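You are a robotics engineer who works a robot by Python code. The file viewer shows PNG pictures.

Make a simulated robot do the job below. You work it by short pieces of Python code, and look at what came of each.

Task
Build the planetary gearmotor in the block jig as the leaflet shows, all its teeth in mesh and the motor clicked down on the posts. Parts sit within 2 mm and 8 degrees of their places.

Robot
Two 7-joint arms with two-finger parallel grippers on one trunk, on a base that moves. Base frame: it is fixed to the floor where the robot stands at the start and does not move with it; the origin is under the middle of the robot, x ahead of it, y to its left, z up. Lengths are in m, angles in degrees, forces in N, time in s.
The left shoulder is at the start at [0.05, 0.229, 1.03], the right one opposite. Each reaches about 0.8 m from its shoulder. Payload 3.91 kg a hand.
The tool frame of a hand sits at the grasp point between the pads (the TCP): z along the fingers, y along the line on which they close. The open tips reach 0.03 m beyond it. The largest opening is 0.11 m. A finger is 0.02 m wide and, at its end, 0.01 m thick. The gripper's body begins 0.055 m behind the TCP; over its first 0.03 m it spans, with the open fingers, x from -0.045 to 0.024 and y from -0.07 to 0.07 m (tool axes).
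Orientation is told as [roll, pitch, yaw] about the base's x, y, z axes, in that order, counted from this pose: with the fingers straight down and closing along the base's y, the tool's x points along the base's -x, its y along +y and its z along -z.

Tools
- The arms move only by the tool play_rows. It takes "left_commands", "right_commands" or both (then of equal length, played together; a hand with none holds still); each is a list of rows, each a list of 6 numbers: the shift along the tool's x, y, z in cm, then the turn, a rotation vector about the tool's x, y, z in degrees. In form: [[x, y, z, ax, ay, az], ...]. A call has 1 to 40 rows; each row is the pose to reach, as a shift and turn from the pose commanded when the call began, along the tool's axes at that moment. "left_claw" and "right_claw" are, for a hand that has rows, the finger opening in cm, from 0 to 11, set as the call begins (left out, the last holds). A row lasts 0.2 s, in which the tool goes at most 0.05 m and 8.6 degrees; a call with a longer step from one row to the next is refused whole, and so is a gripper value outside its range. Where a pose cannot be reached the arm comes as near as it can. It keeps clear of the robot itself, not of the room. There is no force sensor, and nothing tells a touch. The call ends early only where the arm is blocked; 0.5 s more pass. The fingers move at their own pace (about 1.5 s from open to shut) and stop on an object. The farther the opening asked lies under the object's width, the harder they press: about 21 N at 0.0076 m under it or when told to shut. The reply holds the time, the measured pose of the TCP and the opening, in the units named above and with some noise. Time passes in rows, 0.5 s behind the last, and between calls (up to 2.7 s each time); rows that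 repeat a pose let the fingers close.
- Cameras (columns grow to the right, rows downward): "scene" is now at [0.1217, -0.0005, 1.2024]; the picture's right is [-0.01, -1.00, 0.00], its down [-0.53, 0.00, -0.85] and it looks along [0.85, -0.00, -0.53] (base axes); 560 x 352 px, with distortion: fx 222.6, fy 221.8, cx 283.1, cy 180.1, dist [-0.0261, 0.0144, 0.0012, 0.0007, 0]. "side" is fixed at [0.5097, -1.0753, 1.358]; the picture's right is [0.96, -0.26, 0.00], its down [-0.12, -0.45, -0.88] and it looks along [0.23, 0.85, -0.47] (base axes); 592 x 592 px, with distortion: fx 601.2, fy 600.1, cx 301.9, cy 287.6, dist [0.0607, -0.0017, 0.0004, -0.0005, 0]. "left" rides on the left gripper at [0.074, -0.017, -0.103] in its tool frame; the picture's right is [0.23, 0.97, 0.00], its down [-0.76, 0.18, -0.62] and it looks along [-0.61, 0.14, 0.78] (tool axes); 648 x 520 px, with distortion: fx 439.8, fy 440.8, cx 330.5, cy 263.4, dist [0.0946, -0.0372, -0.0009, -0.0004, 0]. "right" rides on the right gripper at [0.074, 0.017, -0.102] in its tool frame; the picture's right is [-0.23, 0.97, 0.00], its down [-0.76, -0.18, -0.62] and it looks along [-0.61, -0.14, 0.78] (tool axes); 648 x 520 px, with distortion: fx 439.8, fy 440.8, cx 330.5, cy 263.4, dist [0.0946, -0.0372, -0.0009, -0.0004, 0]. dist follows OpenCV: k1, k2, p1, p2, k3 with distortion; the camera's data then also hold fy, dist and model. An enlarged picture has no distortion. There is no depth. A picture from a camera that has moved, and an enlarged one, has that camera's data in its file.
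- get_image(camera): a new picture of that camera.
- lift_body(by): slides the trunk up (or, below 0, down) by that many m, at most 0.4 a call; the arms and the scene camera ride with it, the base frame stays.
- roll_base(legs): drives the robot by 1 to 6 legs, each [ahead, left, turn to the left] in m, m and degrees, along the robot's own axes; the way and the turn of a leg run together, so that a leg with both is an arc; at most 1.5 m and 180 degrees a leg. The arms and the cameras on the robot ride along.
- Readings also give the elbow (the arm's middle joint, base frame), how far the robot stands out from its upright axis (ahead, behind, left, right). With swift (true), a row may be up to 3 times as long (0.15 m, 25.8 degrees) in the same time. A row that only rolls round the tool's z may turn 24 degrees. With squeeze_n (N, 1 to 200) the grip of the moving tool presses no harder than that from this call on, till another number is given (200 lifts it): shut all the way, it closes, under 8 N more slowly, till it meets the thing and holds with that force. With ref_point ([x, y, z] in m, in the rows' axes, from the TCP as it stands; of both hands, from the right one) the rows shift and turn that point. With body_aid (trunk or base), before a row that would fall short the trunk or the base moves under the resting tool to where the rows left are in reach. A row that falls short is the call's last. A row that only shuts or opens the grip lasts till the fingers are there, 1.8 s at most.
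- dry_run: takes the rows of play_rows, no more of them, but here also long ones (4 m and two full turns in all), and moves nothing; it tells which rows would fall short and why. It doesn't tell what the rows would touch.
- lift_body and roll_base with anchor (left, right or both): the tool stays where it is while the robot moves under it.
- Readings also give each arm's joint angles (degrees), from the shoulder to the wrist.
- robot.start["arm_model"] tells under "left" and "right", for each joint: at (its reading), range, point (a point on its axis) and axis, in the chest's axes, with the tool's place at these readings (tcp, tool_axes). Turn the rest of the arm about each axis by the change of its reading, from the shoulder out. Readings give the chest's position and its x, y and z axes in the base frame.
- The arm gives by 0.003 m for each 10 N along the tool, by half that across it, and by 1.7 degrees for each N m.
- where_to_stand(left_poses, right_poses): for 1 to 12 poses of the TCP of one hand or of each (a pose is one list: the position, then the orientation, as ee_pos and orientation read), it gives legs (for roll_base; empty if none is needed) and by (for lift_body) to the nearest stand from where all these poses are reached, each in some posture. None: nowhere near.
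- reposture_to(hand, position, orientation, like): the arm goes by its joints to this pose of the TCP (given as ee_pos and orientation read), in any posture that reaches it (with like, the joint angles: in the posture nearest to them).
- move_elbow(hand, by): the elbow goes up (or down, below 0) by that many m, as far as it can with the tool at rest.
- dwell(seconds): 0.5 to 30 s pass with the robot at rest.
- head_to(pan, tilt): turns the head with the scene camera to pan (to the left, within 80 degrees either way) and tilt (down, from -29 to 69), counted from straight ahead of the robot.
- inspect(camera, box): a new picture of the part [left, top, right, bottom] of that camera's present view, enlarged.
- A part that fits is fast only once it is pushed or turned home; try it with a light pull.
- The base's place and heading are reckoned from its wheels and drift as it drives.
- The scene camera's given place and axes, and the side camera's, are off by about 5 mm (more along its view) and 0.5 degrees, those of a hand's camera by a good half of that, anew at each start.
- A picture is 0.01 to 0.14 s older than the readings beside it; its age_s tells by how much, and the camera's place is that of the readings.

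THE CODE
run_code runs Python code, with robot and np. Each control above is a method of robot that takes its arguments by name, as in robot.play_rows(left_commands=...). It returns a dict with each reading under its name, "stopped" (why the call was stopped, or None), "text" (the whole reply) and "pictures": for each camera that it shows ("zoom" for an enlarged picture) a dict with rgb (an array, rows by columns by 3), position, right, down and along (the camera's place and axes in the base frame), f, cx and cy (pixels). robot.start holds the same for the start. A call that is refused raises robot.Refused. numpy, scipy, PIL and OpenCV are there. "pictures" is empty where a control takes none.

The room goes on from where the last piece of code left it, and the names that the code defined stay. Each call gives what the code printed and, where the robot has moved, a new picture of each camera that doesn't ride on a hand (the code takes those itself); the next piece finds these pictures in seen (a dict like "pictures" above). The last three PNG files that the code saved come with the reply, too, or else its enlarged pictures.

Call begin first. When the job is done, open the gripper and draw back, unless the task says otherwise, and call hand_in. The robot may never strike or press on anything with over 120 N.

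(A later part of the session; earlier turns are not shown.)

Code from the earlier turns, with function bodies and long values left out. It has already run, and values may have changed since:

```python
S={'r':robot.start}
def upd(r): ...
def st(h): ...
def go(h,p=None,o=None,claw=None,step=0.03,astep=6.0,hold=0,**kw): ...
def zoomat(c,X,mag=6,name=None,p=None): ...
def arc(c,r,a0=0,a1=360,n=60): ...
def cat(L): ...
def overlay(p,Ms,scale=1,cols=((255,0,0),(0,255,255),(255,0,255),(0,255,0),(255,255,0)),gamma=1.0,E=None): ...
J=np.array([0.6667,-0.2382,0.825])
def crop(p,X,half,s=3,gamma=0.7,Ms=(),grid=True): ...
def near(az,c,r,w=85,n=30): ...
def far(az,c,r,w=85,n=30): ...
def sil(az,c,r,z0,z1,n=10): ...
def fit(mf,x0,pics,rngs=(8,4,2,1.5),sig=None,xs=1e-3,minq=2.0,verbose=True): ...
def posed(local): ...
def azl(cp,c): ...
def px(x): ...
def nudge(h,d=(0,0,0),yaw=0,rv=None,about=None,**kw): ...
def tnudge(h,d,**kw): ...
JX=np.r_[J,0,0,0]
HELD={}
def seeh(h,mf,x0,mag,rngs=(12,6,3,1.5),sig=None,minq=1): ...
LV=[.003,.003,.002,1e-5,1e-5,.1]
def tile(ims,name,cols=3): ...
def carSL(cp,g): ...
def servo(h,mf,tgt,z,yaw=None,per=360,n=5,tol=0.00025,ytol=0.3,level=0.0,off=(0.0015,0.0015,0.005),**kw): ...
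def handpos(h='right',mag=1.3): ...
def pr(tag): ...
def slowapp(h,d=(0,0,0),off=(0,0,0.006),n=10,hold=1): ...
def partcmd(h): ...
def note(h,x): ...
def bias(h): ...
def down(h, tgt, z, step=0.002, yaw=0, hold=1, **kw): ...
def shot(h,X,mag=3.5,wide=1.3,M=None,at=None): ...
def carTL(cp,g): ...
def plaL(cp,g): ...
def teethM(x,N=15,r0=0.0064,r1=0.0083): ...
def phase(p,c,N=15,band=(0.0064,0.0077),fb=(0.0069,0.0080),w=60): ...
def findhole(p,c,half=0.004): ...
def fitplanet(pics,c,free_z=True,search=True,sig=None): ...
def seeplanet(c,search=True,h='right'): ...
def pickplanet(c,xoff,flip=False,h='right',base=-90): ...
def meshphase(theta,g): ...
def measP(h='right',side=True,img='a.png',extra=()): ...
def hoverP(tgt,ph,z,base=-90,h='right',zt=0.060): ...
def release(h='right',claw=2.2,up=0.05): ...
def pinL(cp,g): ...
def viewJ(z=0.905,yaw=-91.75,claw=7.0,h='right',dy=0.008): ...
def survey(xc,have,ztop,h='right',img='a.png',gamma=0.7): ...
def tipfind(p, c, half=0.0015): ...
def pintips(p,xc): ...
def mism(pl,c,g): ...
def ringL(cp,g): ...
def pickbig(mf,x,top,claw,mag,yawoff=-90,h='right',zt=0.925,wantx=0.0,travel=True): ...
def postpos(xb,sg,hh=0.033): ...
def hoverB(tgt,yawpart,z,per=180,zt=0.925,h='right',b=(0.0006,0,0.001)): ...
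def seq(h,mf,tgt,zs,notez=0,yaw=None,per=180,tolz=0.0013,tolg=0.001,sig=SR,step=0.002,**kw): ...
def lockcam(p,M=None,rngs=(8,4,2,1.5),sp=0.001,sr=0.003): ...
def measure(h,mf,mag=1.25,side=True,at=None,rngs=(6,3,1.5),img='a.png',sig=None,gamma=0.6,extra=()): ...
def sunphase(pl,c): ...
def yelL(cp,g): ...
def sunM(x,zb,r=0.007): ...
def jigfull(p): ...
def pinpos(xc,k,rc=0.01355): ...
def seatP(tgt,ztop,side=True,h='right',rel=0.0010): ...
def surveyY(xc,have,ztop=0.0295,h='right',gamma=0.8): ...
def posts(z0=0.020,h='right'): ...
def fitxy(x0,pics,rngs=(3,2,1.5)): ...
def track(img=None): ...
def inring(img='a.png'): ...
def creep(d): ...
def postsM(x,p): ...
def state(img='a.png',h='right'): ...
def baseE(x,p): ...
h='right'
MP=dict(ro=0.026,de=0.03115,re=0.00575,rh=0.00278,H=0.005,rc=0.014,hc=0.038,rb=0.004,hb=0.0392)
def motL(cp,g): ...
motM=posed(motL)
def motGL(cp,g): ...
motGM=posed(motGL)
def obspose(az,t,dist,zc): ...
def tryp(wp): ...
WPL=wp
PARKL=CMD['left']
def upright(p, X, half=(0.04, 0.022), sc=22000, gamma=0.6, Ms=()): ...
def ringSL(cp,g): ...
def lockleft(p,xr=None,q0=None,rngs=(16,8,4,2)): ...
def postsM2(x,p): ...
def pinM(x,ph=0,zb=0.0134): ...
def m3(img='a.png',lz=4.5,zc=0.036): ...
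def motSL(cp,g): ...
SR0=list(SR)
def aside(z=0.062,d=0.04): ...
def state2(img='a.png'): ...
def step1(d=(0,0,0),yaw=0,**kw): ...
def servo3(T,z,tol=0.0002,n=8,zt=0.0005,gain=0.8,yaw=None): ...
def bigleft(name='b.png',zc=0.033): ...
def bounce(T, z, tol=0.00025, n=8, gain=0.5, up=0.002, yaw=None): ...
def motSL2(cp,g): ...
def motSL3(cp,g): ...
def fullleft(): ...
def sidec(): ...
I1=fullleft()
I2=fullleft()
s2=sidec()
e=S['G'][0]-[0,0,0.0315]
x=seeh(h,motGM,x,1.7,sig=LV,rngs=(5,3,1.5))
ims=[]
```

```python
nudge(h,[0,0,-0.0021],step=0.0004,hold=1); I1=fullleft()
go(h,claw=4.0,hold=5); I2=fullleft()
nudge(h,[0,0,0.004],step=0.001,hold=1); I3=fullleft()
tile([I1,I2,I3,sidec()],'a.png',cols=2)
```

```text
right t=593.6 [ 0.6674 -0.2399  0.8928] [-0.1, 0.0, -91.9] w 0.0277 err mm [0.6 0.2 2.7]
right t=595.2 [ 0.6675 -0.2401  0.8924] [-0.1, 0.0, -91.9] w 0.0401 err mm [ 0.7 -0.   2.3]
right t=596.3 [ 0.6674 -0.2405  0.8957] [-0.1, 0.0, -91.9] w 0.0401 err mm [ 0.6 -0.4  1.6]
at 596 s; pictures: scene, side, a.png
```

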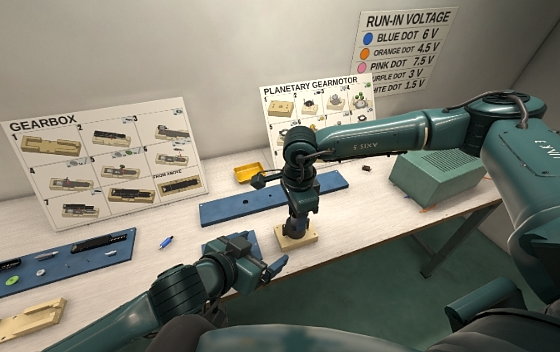

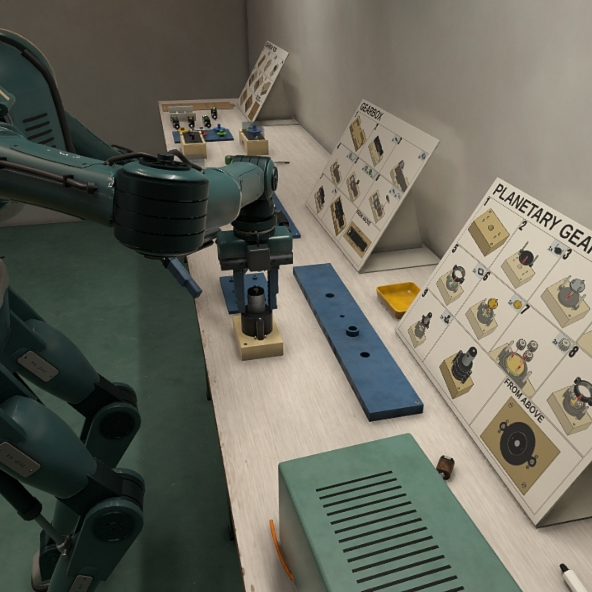

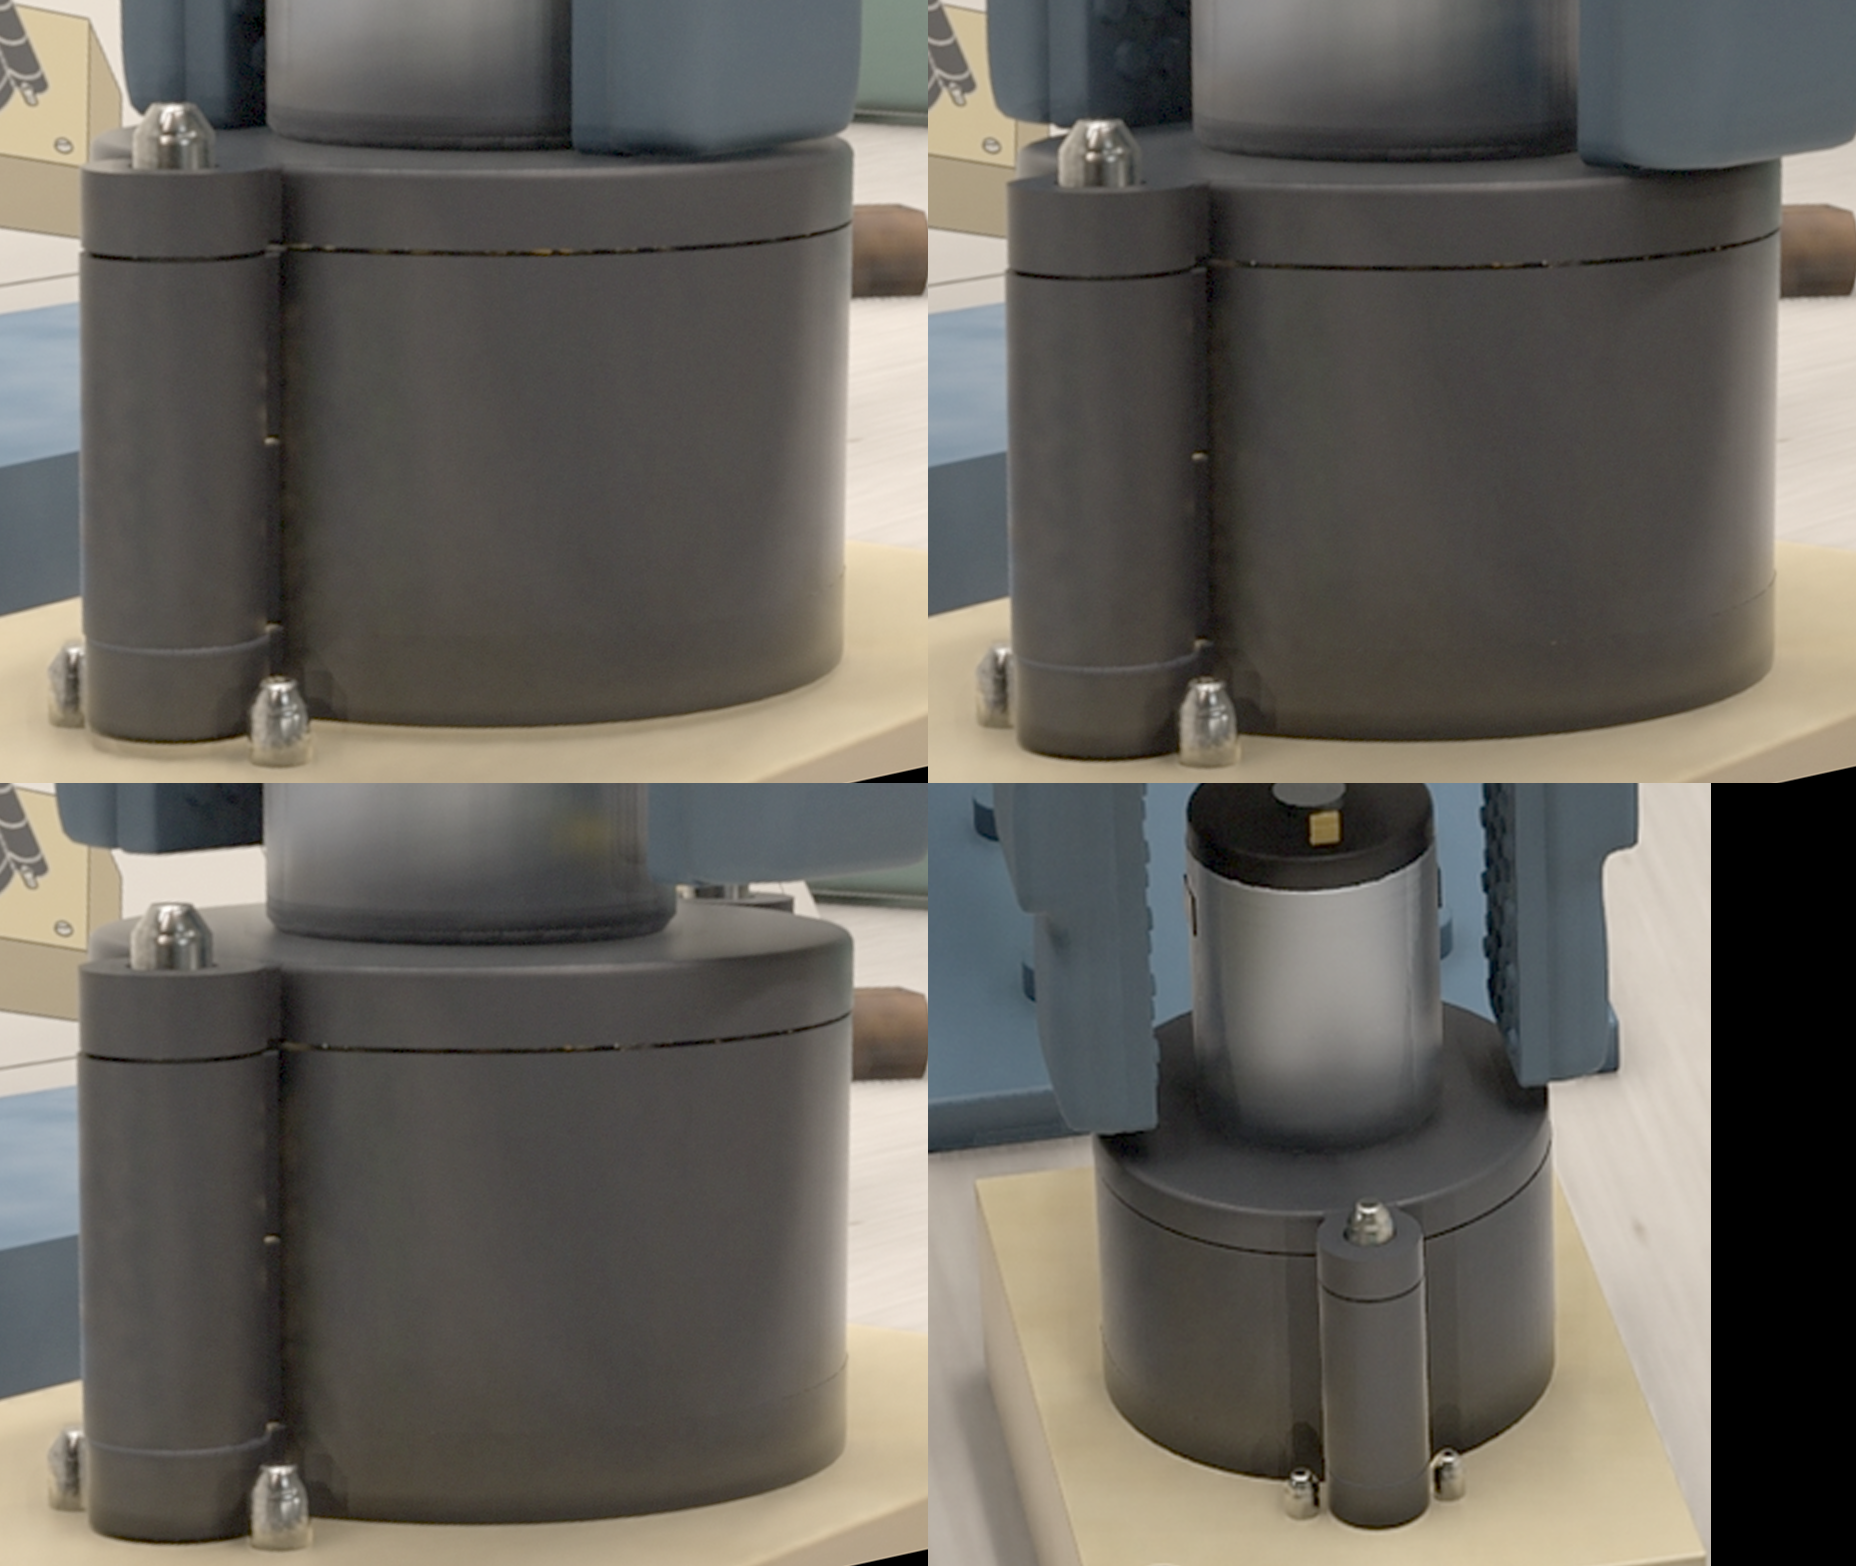

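```python
go(h,claw=6.0,hold=2,quiet=True)
nudge(h,[0,0,0.05],step=0.008,hold=1)
def finL(cp,g):
    P=MP; o=np.zeros(3); az=azl(cp,o); a=90 if cp[1]>0 else -90
    L=[arc(o-[0,0,0.0003],P['ro'],az+84,az+108,14),arc(o-[0,0,0.0003],P['ro'],az-108,az-84,14)]
    e=np.array([0,np.sign(a)*P['de'],0]); ae=azl(cp,e)
    L+=[arc(e,P['re'],ae+70,ae+110,8),arc(e,P['re'],ae-110,ae-70,8)]
    L+=[far(az,[0,0,P['hc']-0.0003],P['rc']-0.0001,75,26),sil(az,o,P['rc'],0.004,0.024,14),far(az,[0,0,P['hb']],P['rb'],100,20)]
    b=np.array([0,0,-0.0355]); L+=[arc(b,P['ro'],a+25,a+55,14),arc(b,P['ro'],a-55,a-25,14),near(ae,e+b,P['re'],50,12)]
    return cat(L)
finM=posed(finL)
n=shot(h,J+[0,0,0.03],1.9); s=zoomat('side',J+[0,0,0.035],6)
xF=fit(finM,np.r_[J[:2]+[0,-0.001],J[2]+0.0357,0,0,np.radians(-1.7)],[n,s],rngs=(6,3,1.5),sig=SR0,minq=1); print(px(xF-JX))
tile([overlay(n,[finM(xF,n)],1.45,gamma=0.6),crop(s,J+[0,0,0.035],0.055,2,0.6,[finM(xF,s)])],'a.png')
tile([fullleft()],'b.png')
```

```text
right t=599.3 [ 0.6685 -0.2404  0.945 ] [-0.1, 0.0, -91.9] w 0.0596 err mm [ 1.7 -0.3  0.9]
  fit [(158, 158, 0.26), (158, 158, 0.34)]
xyz [ 0.18 -0.17 35.71] tilt/yaw [ 0.03 -0.05 -1.77]
at 599 s; pictures: scene, side, a.png, b.png
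```

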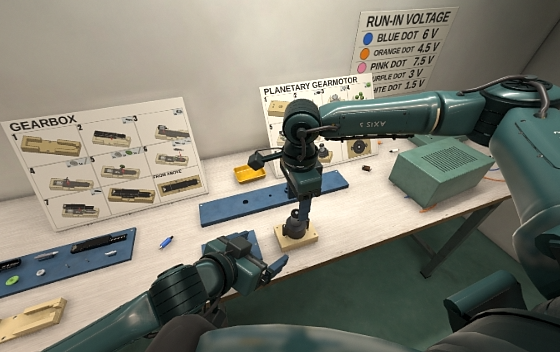

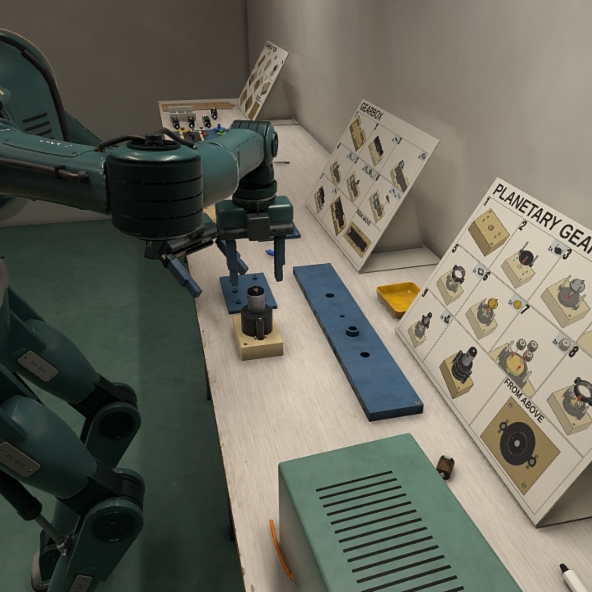

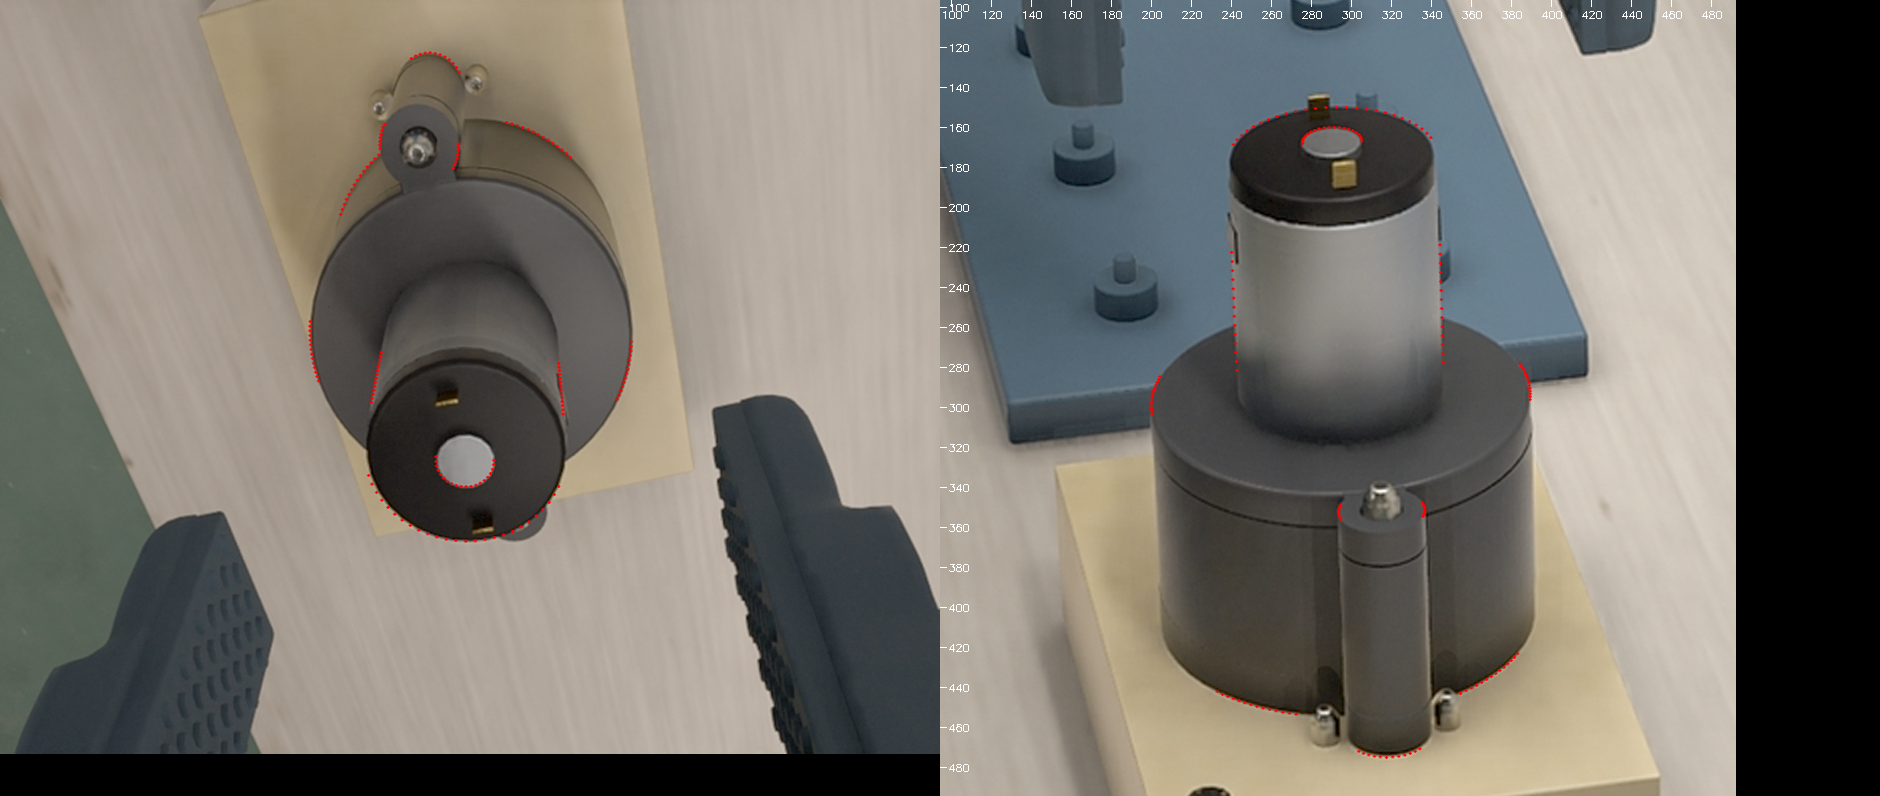

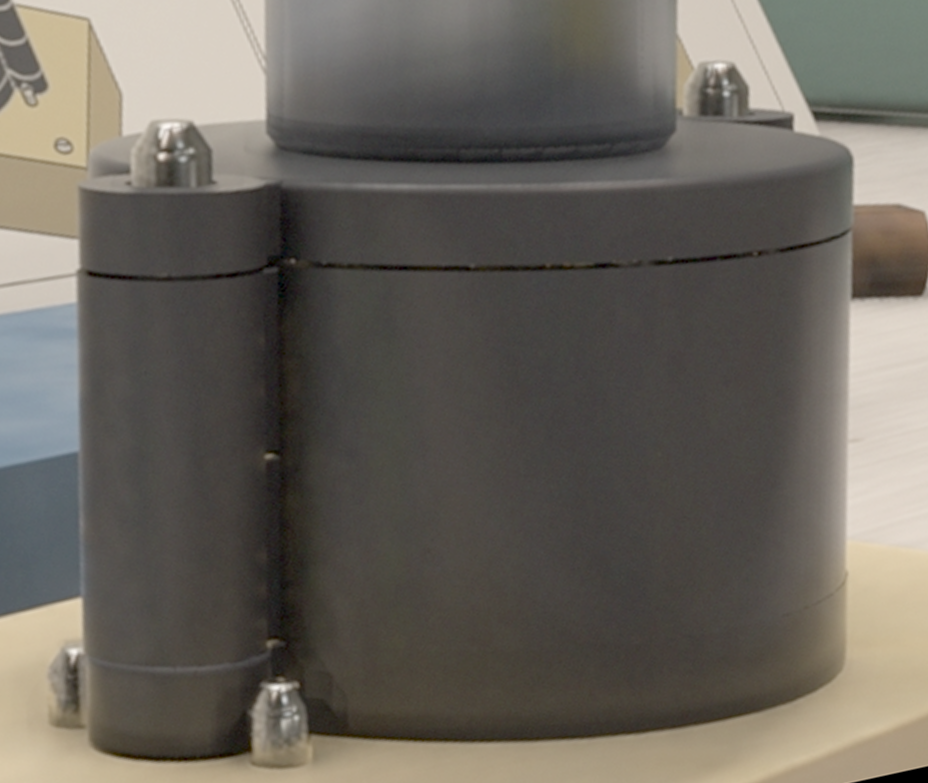

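```python
go('right',[J[0],J[1],1.0],step=0.02,quiet=True)
go('left',WPL[2][0],WPL[2][1],step=0.015,astep=4,quiet=True)
go('left',WPL[1][0],WPL[1][1],step=0.02,astep=5,quiet=True)
go('left',WPL[0][0],WPL[0][1],step=0.02,astep=5,quiet=True)
go('left',PARKL[0],PARKL[1],step=0.025,astep=5)
go('right',[0.60,-0.40,1.04],[0,0,-60],claw=8,step=0.025,astep=5,hold=1)
upd(robot.dwell(seconds=2))
s=zoomat('side',J+[0,0,0.035],6); sc=zoomat('scene',J+[0.03,0,0.03],3)
xF2=fit(finM,xF,[s],rngs=(3,1.5),sig=[.001,.001,1e-5,1e-5,1e-5,.02],minq=1); print(px(xF2-JX))
tile([overlay(s,[],1.5,gamma=0.7),overlay(sc,[],1.6,gamma=0.8)],'a.png')
```

```text
left t=608.1 [0.5781 0.2601 1.0208] [-0.1, 0.0, 20.1] w 0.1 err mm [-1.9  0.1  0.8]
right t=610.2 [ 0.6016 -0.4     1.0411] [0.2, 0.0, -60.0] w 0.0797 err mm [1.6 0.  1.1]
  fit [(158, 158, 0.26)]
xyz [ 0.12 -0.11 35.71] tilt/yaw [ 0.03 -0.05 -1.77]
at 612 s; pictures: scene, side, a.png
```

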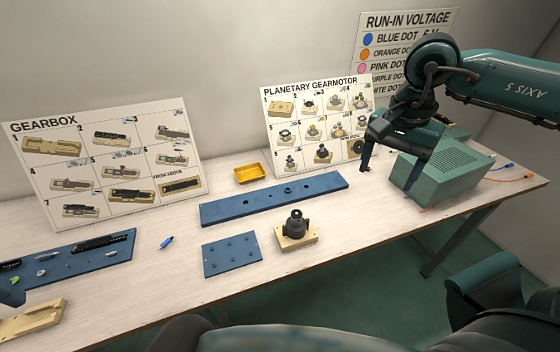

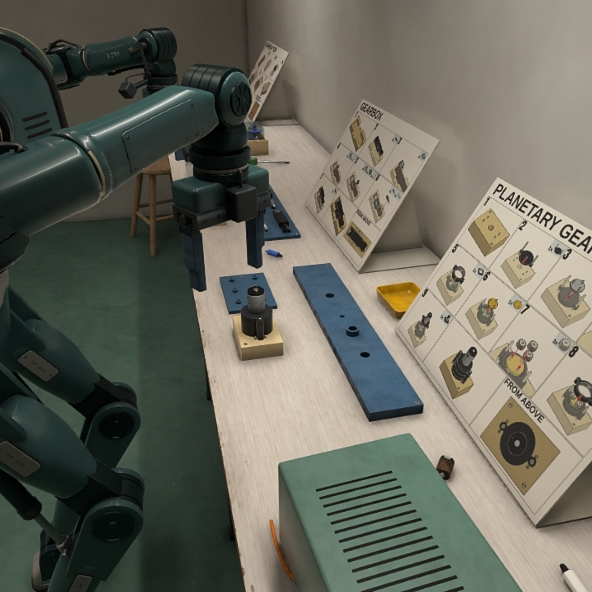

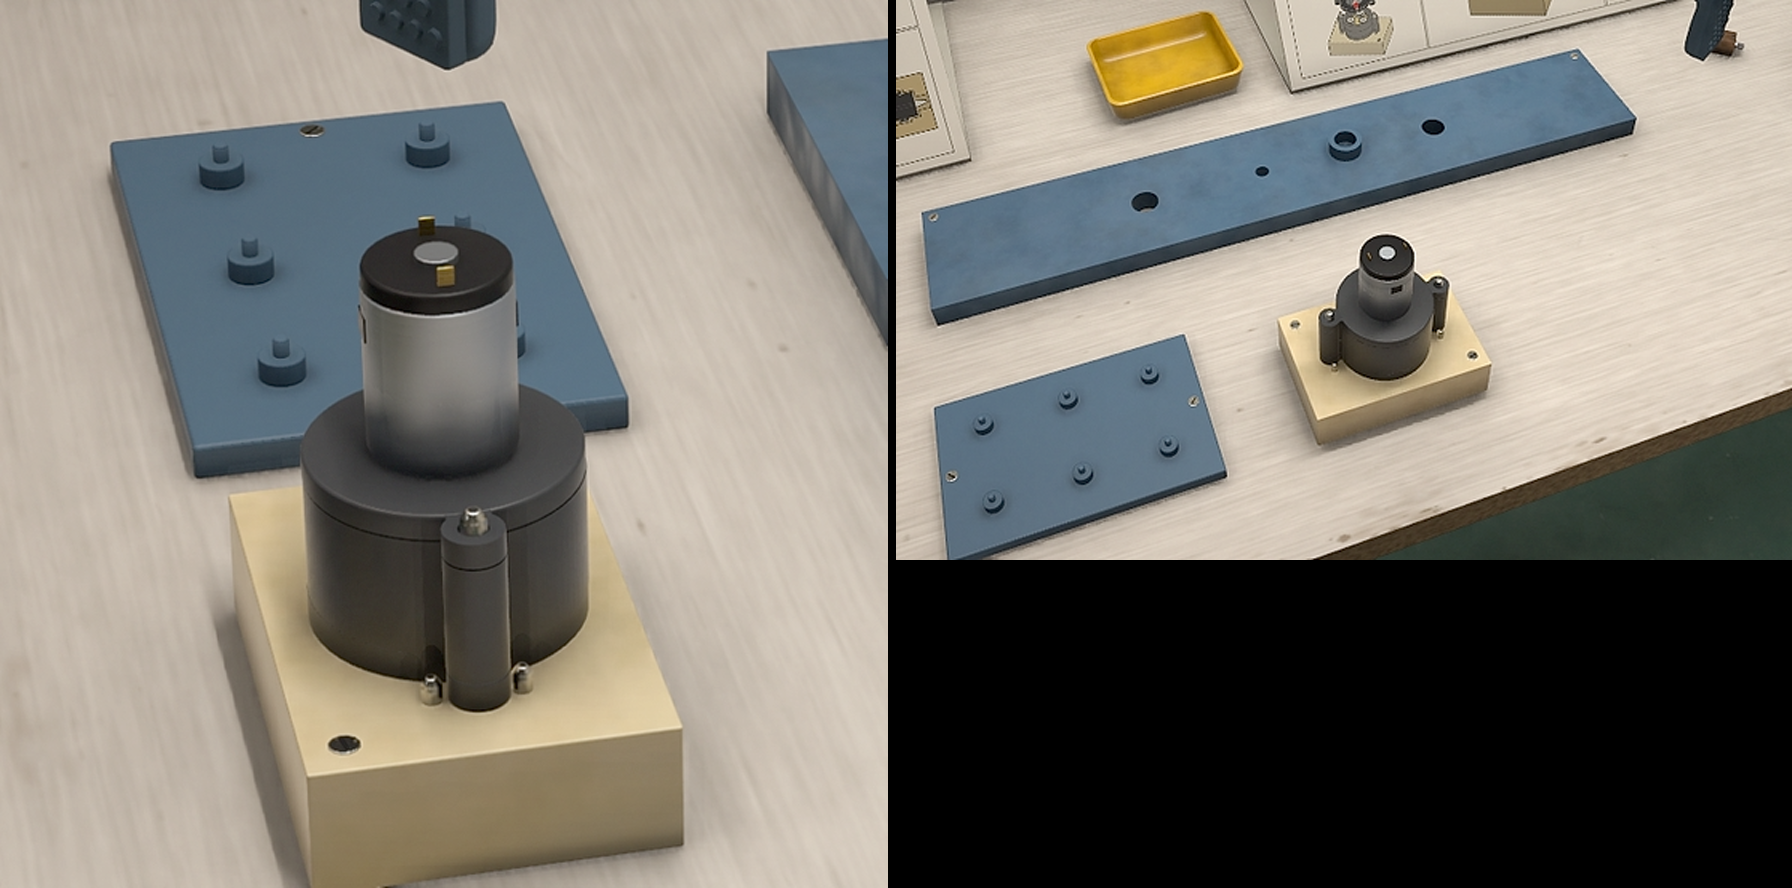

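Request:
hand_in()

```text
Handed in.
```

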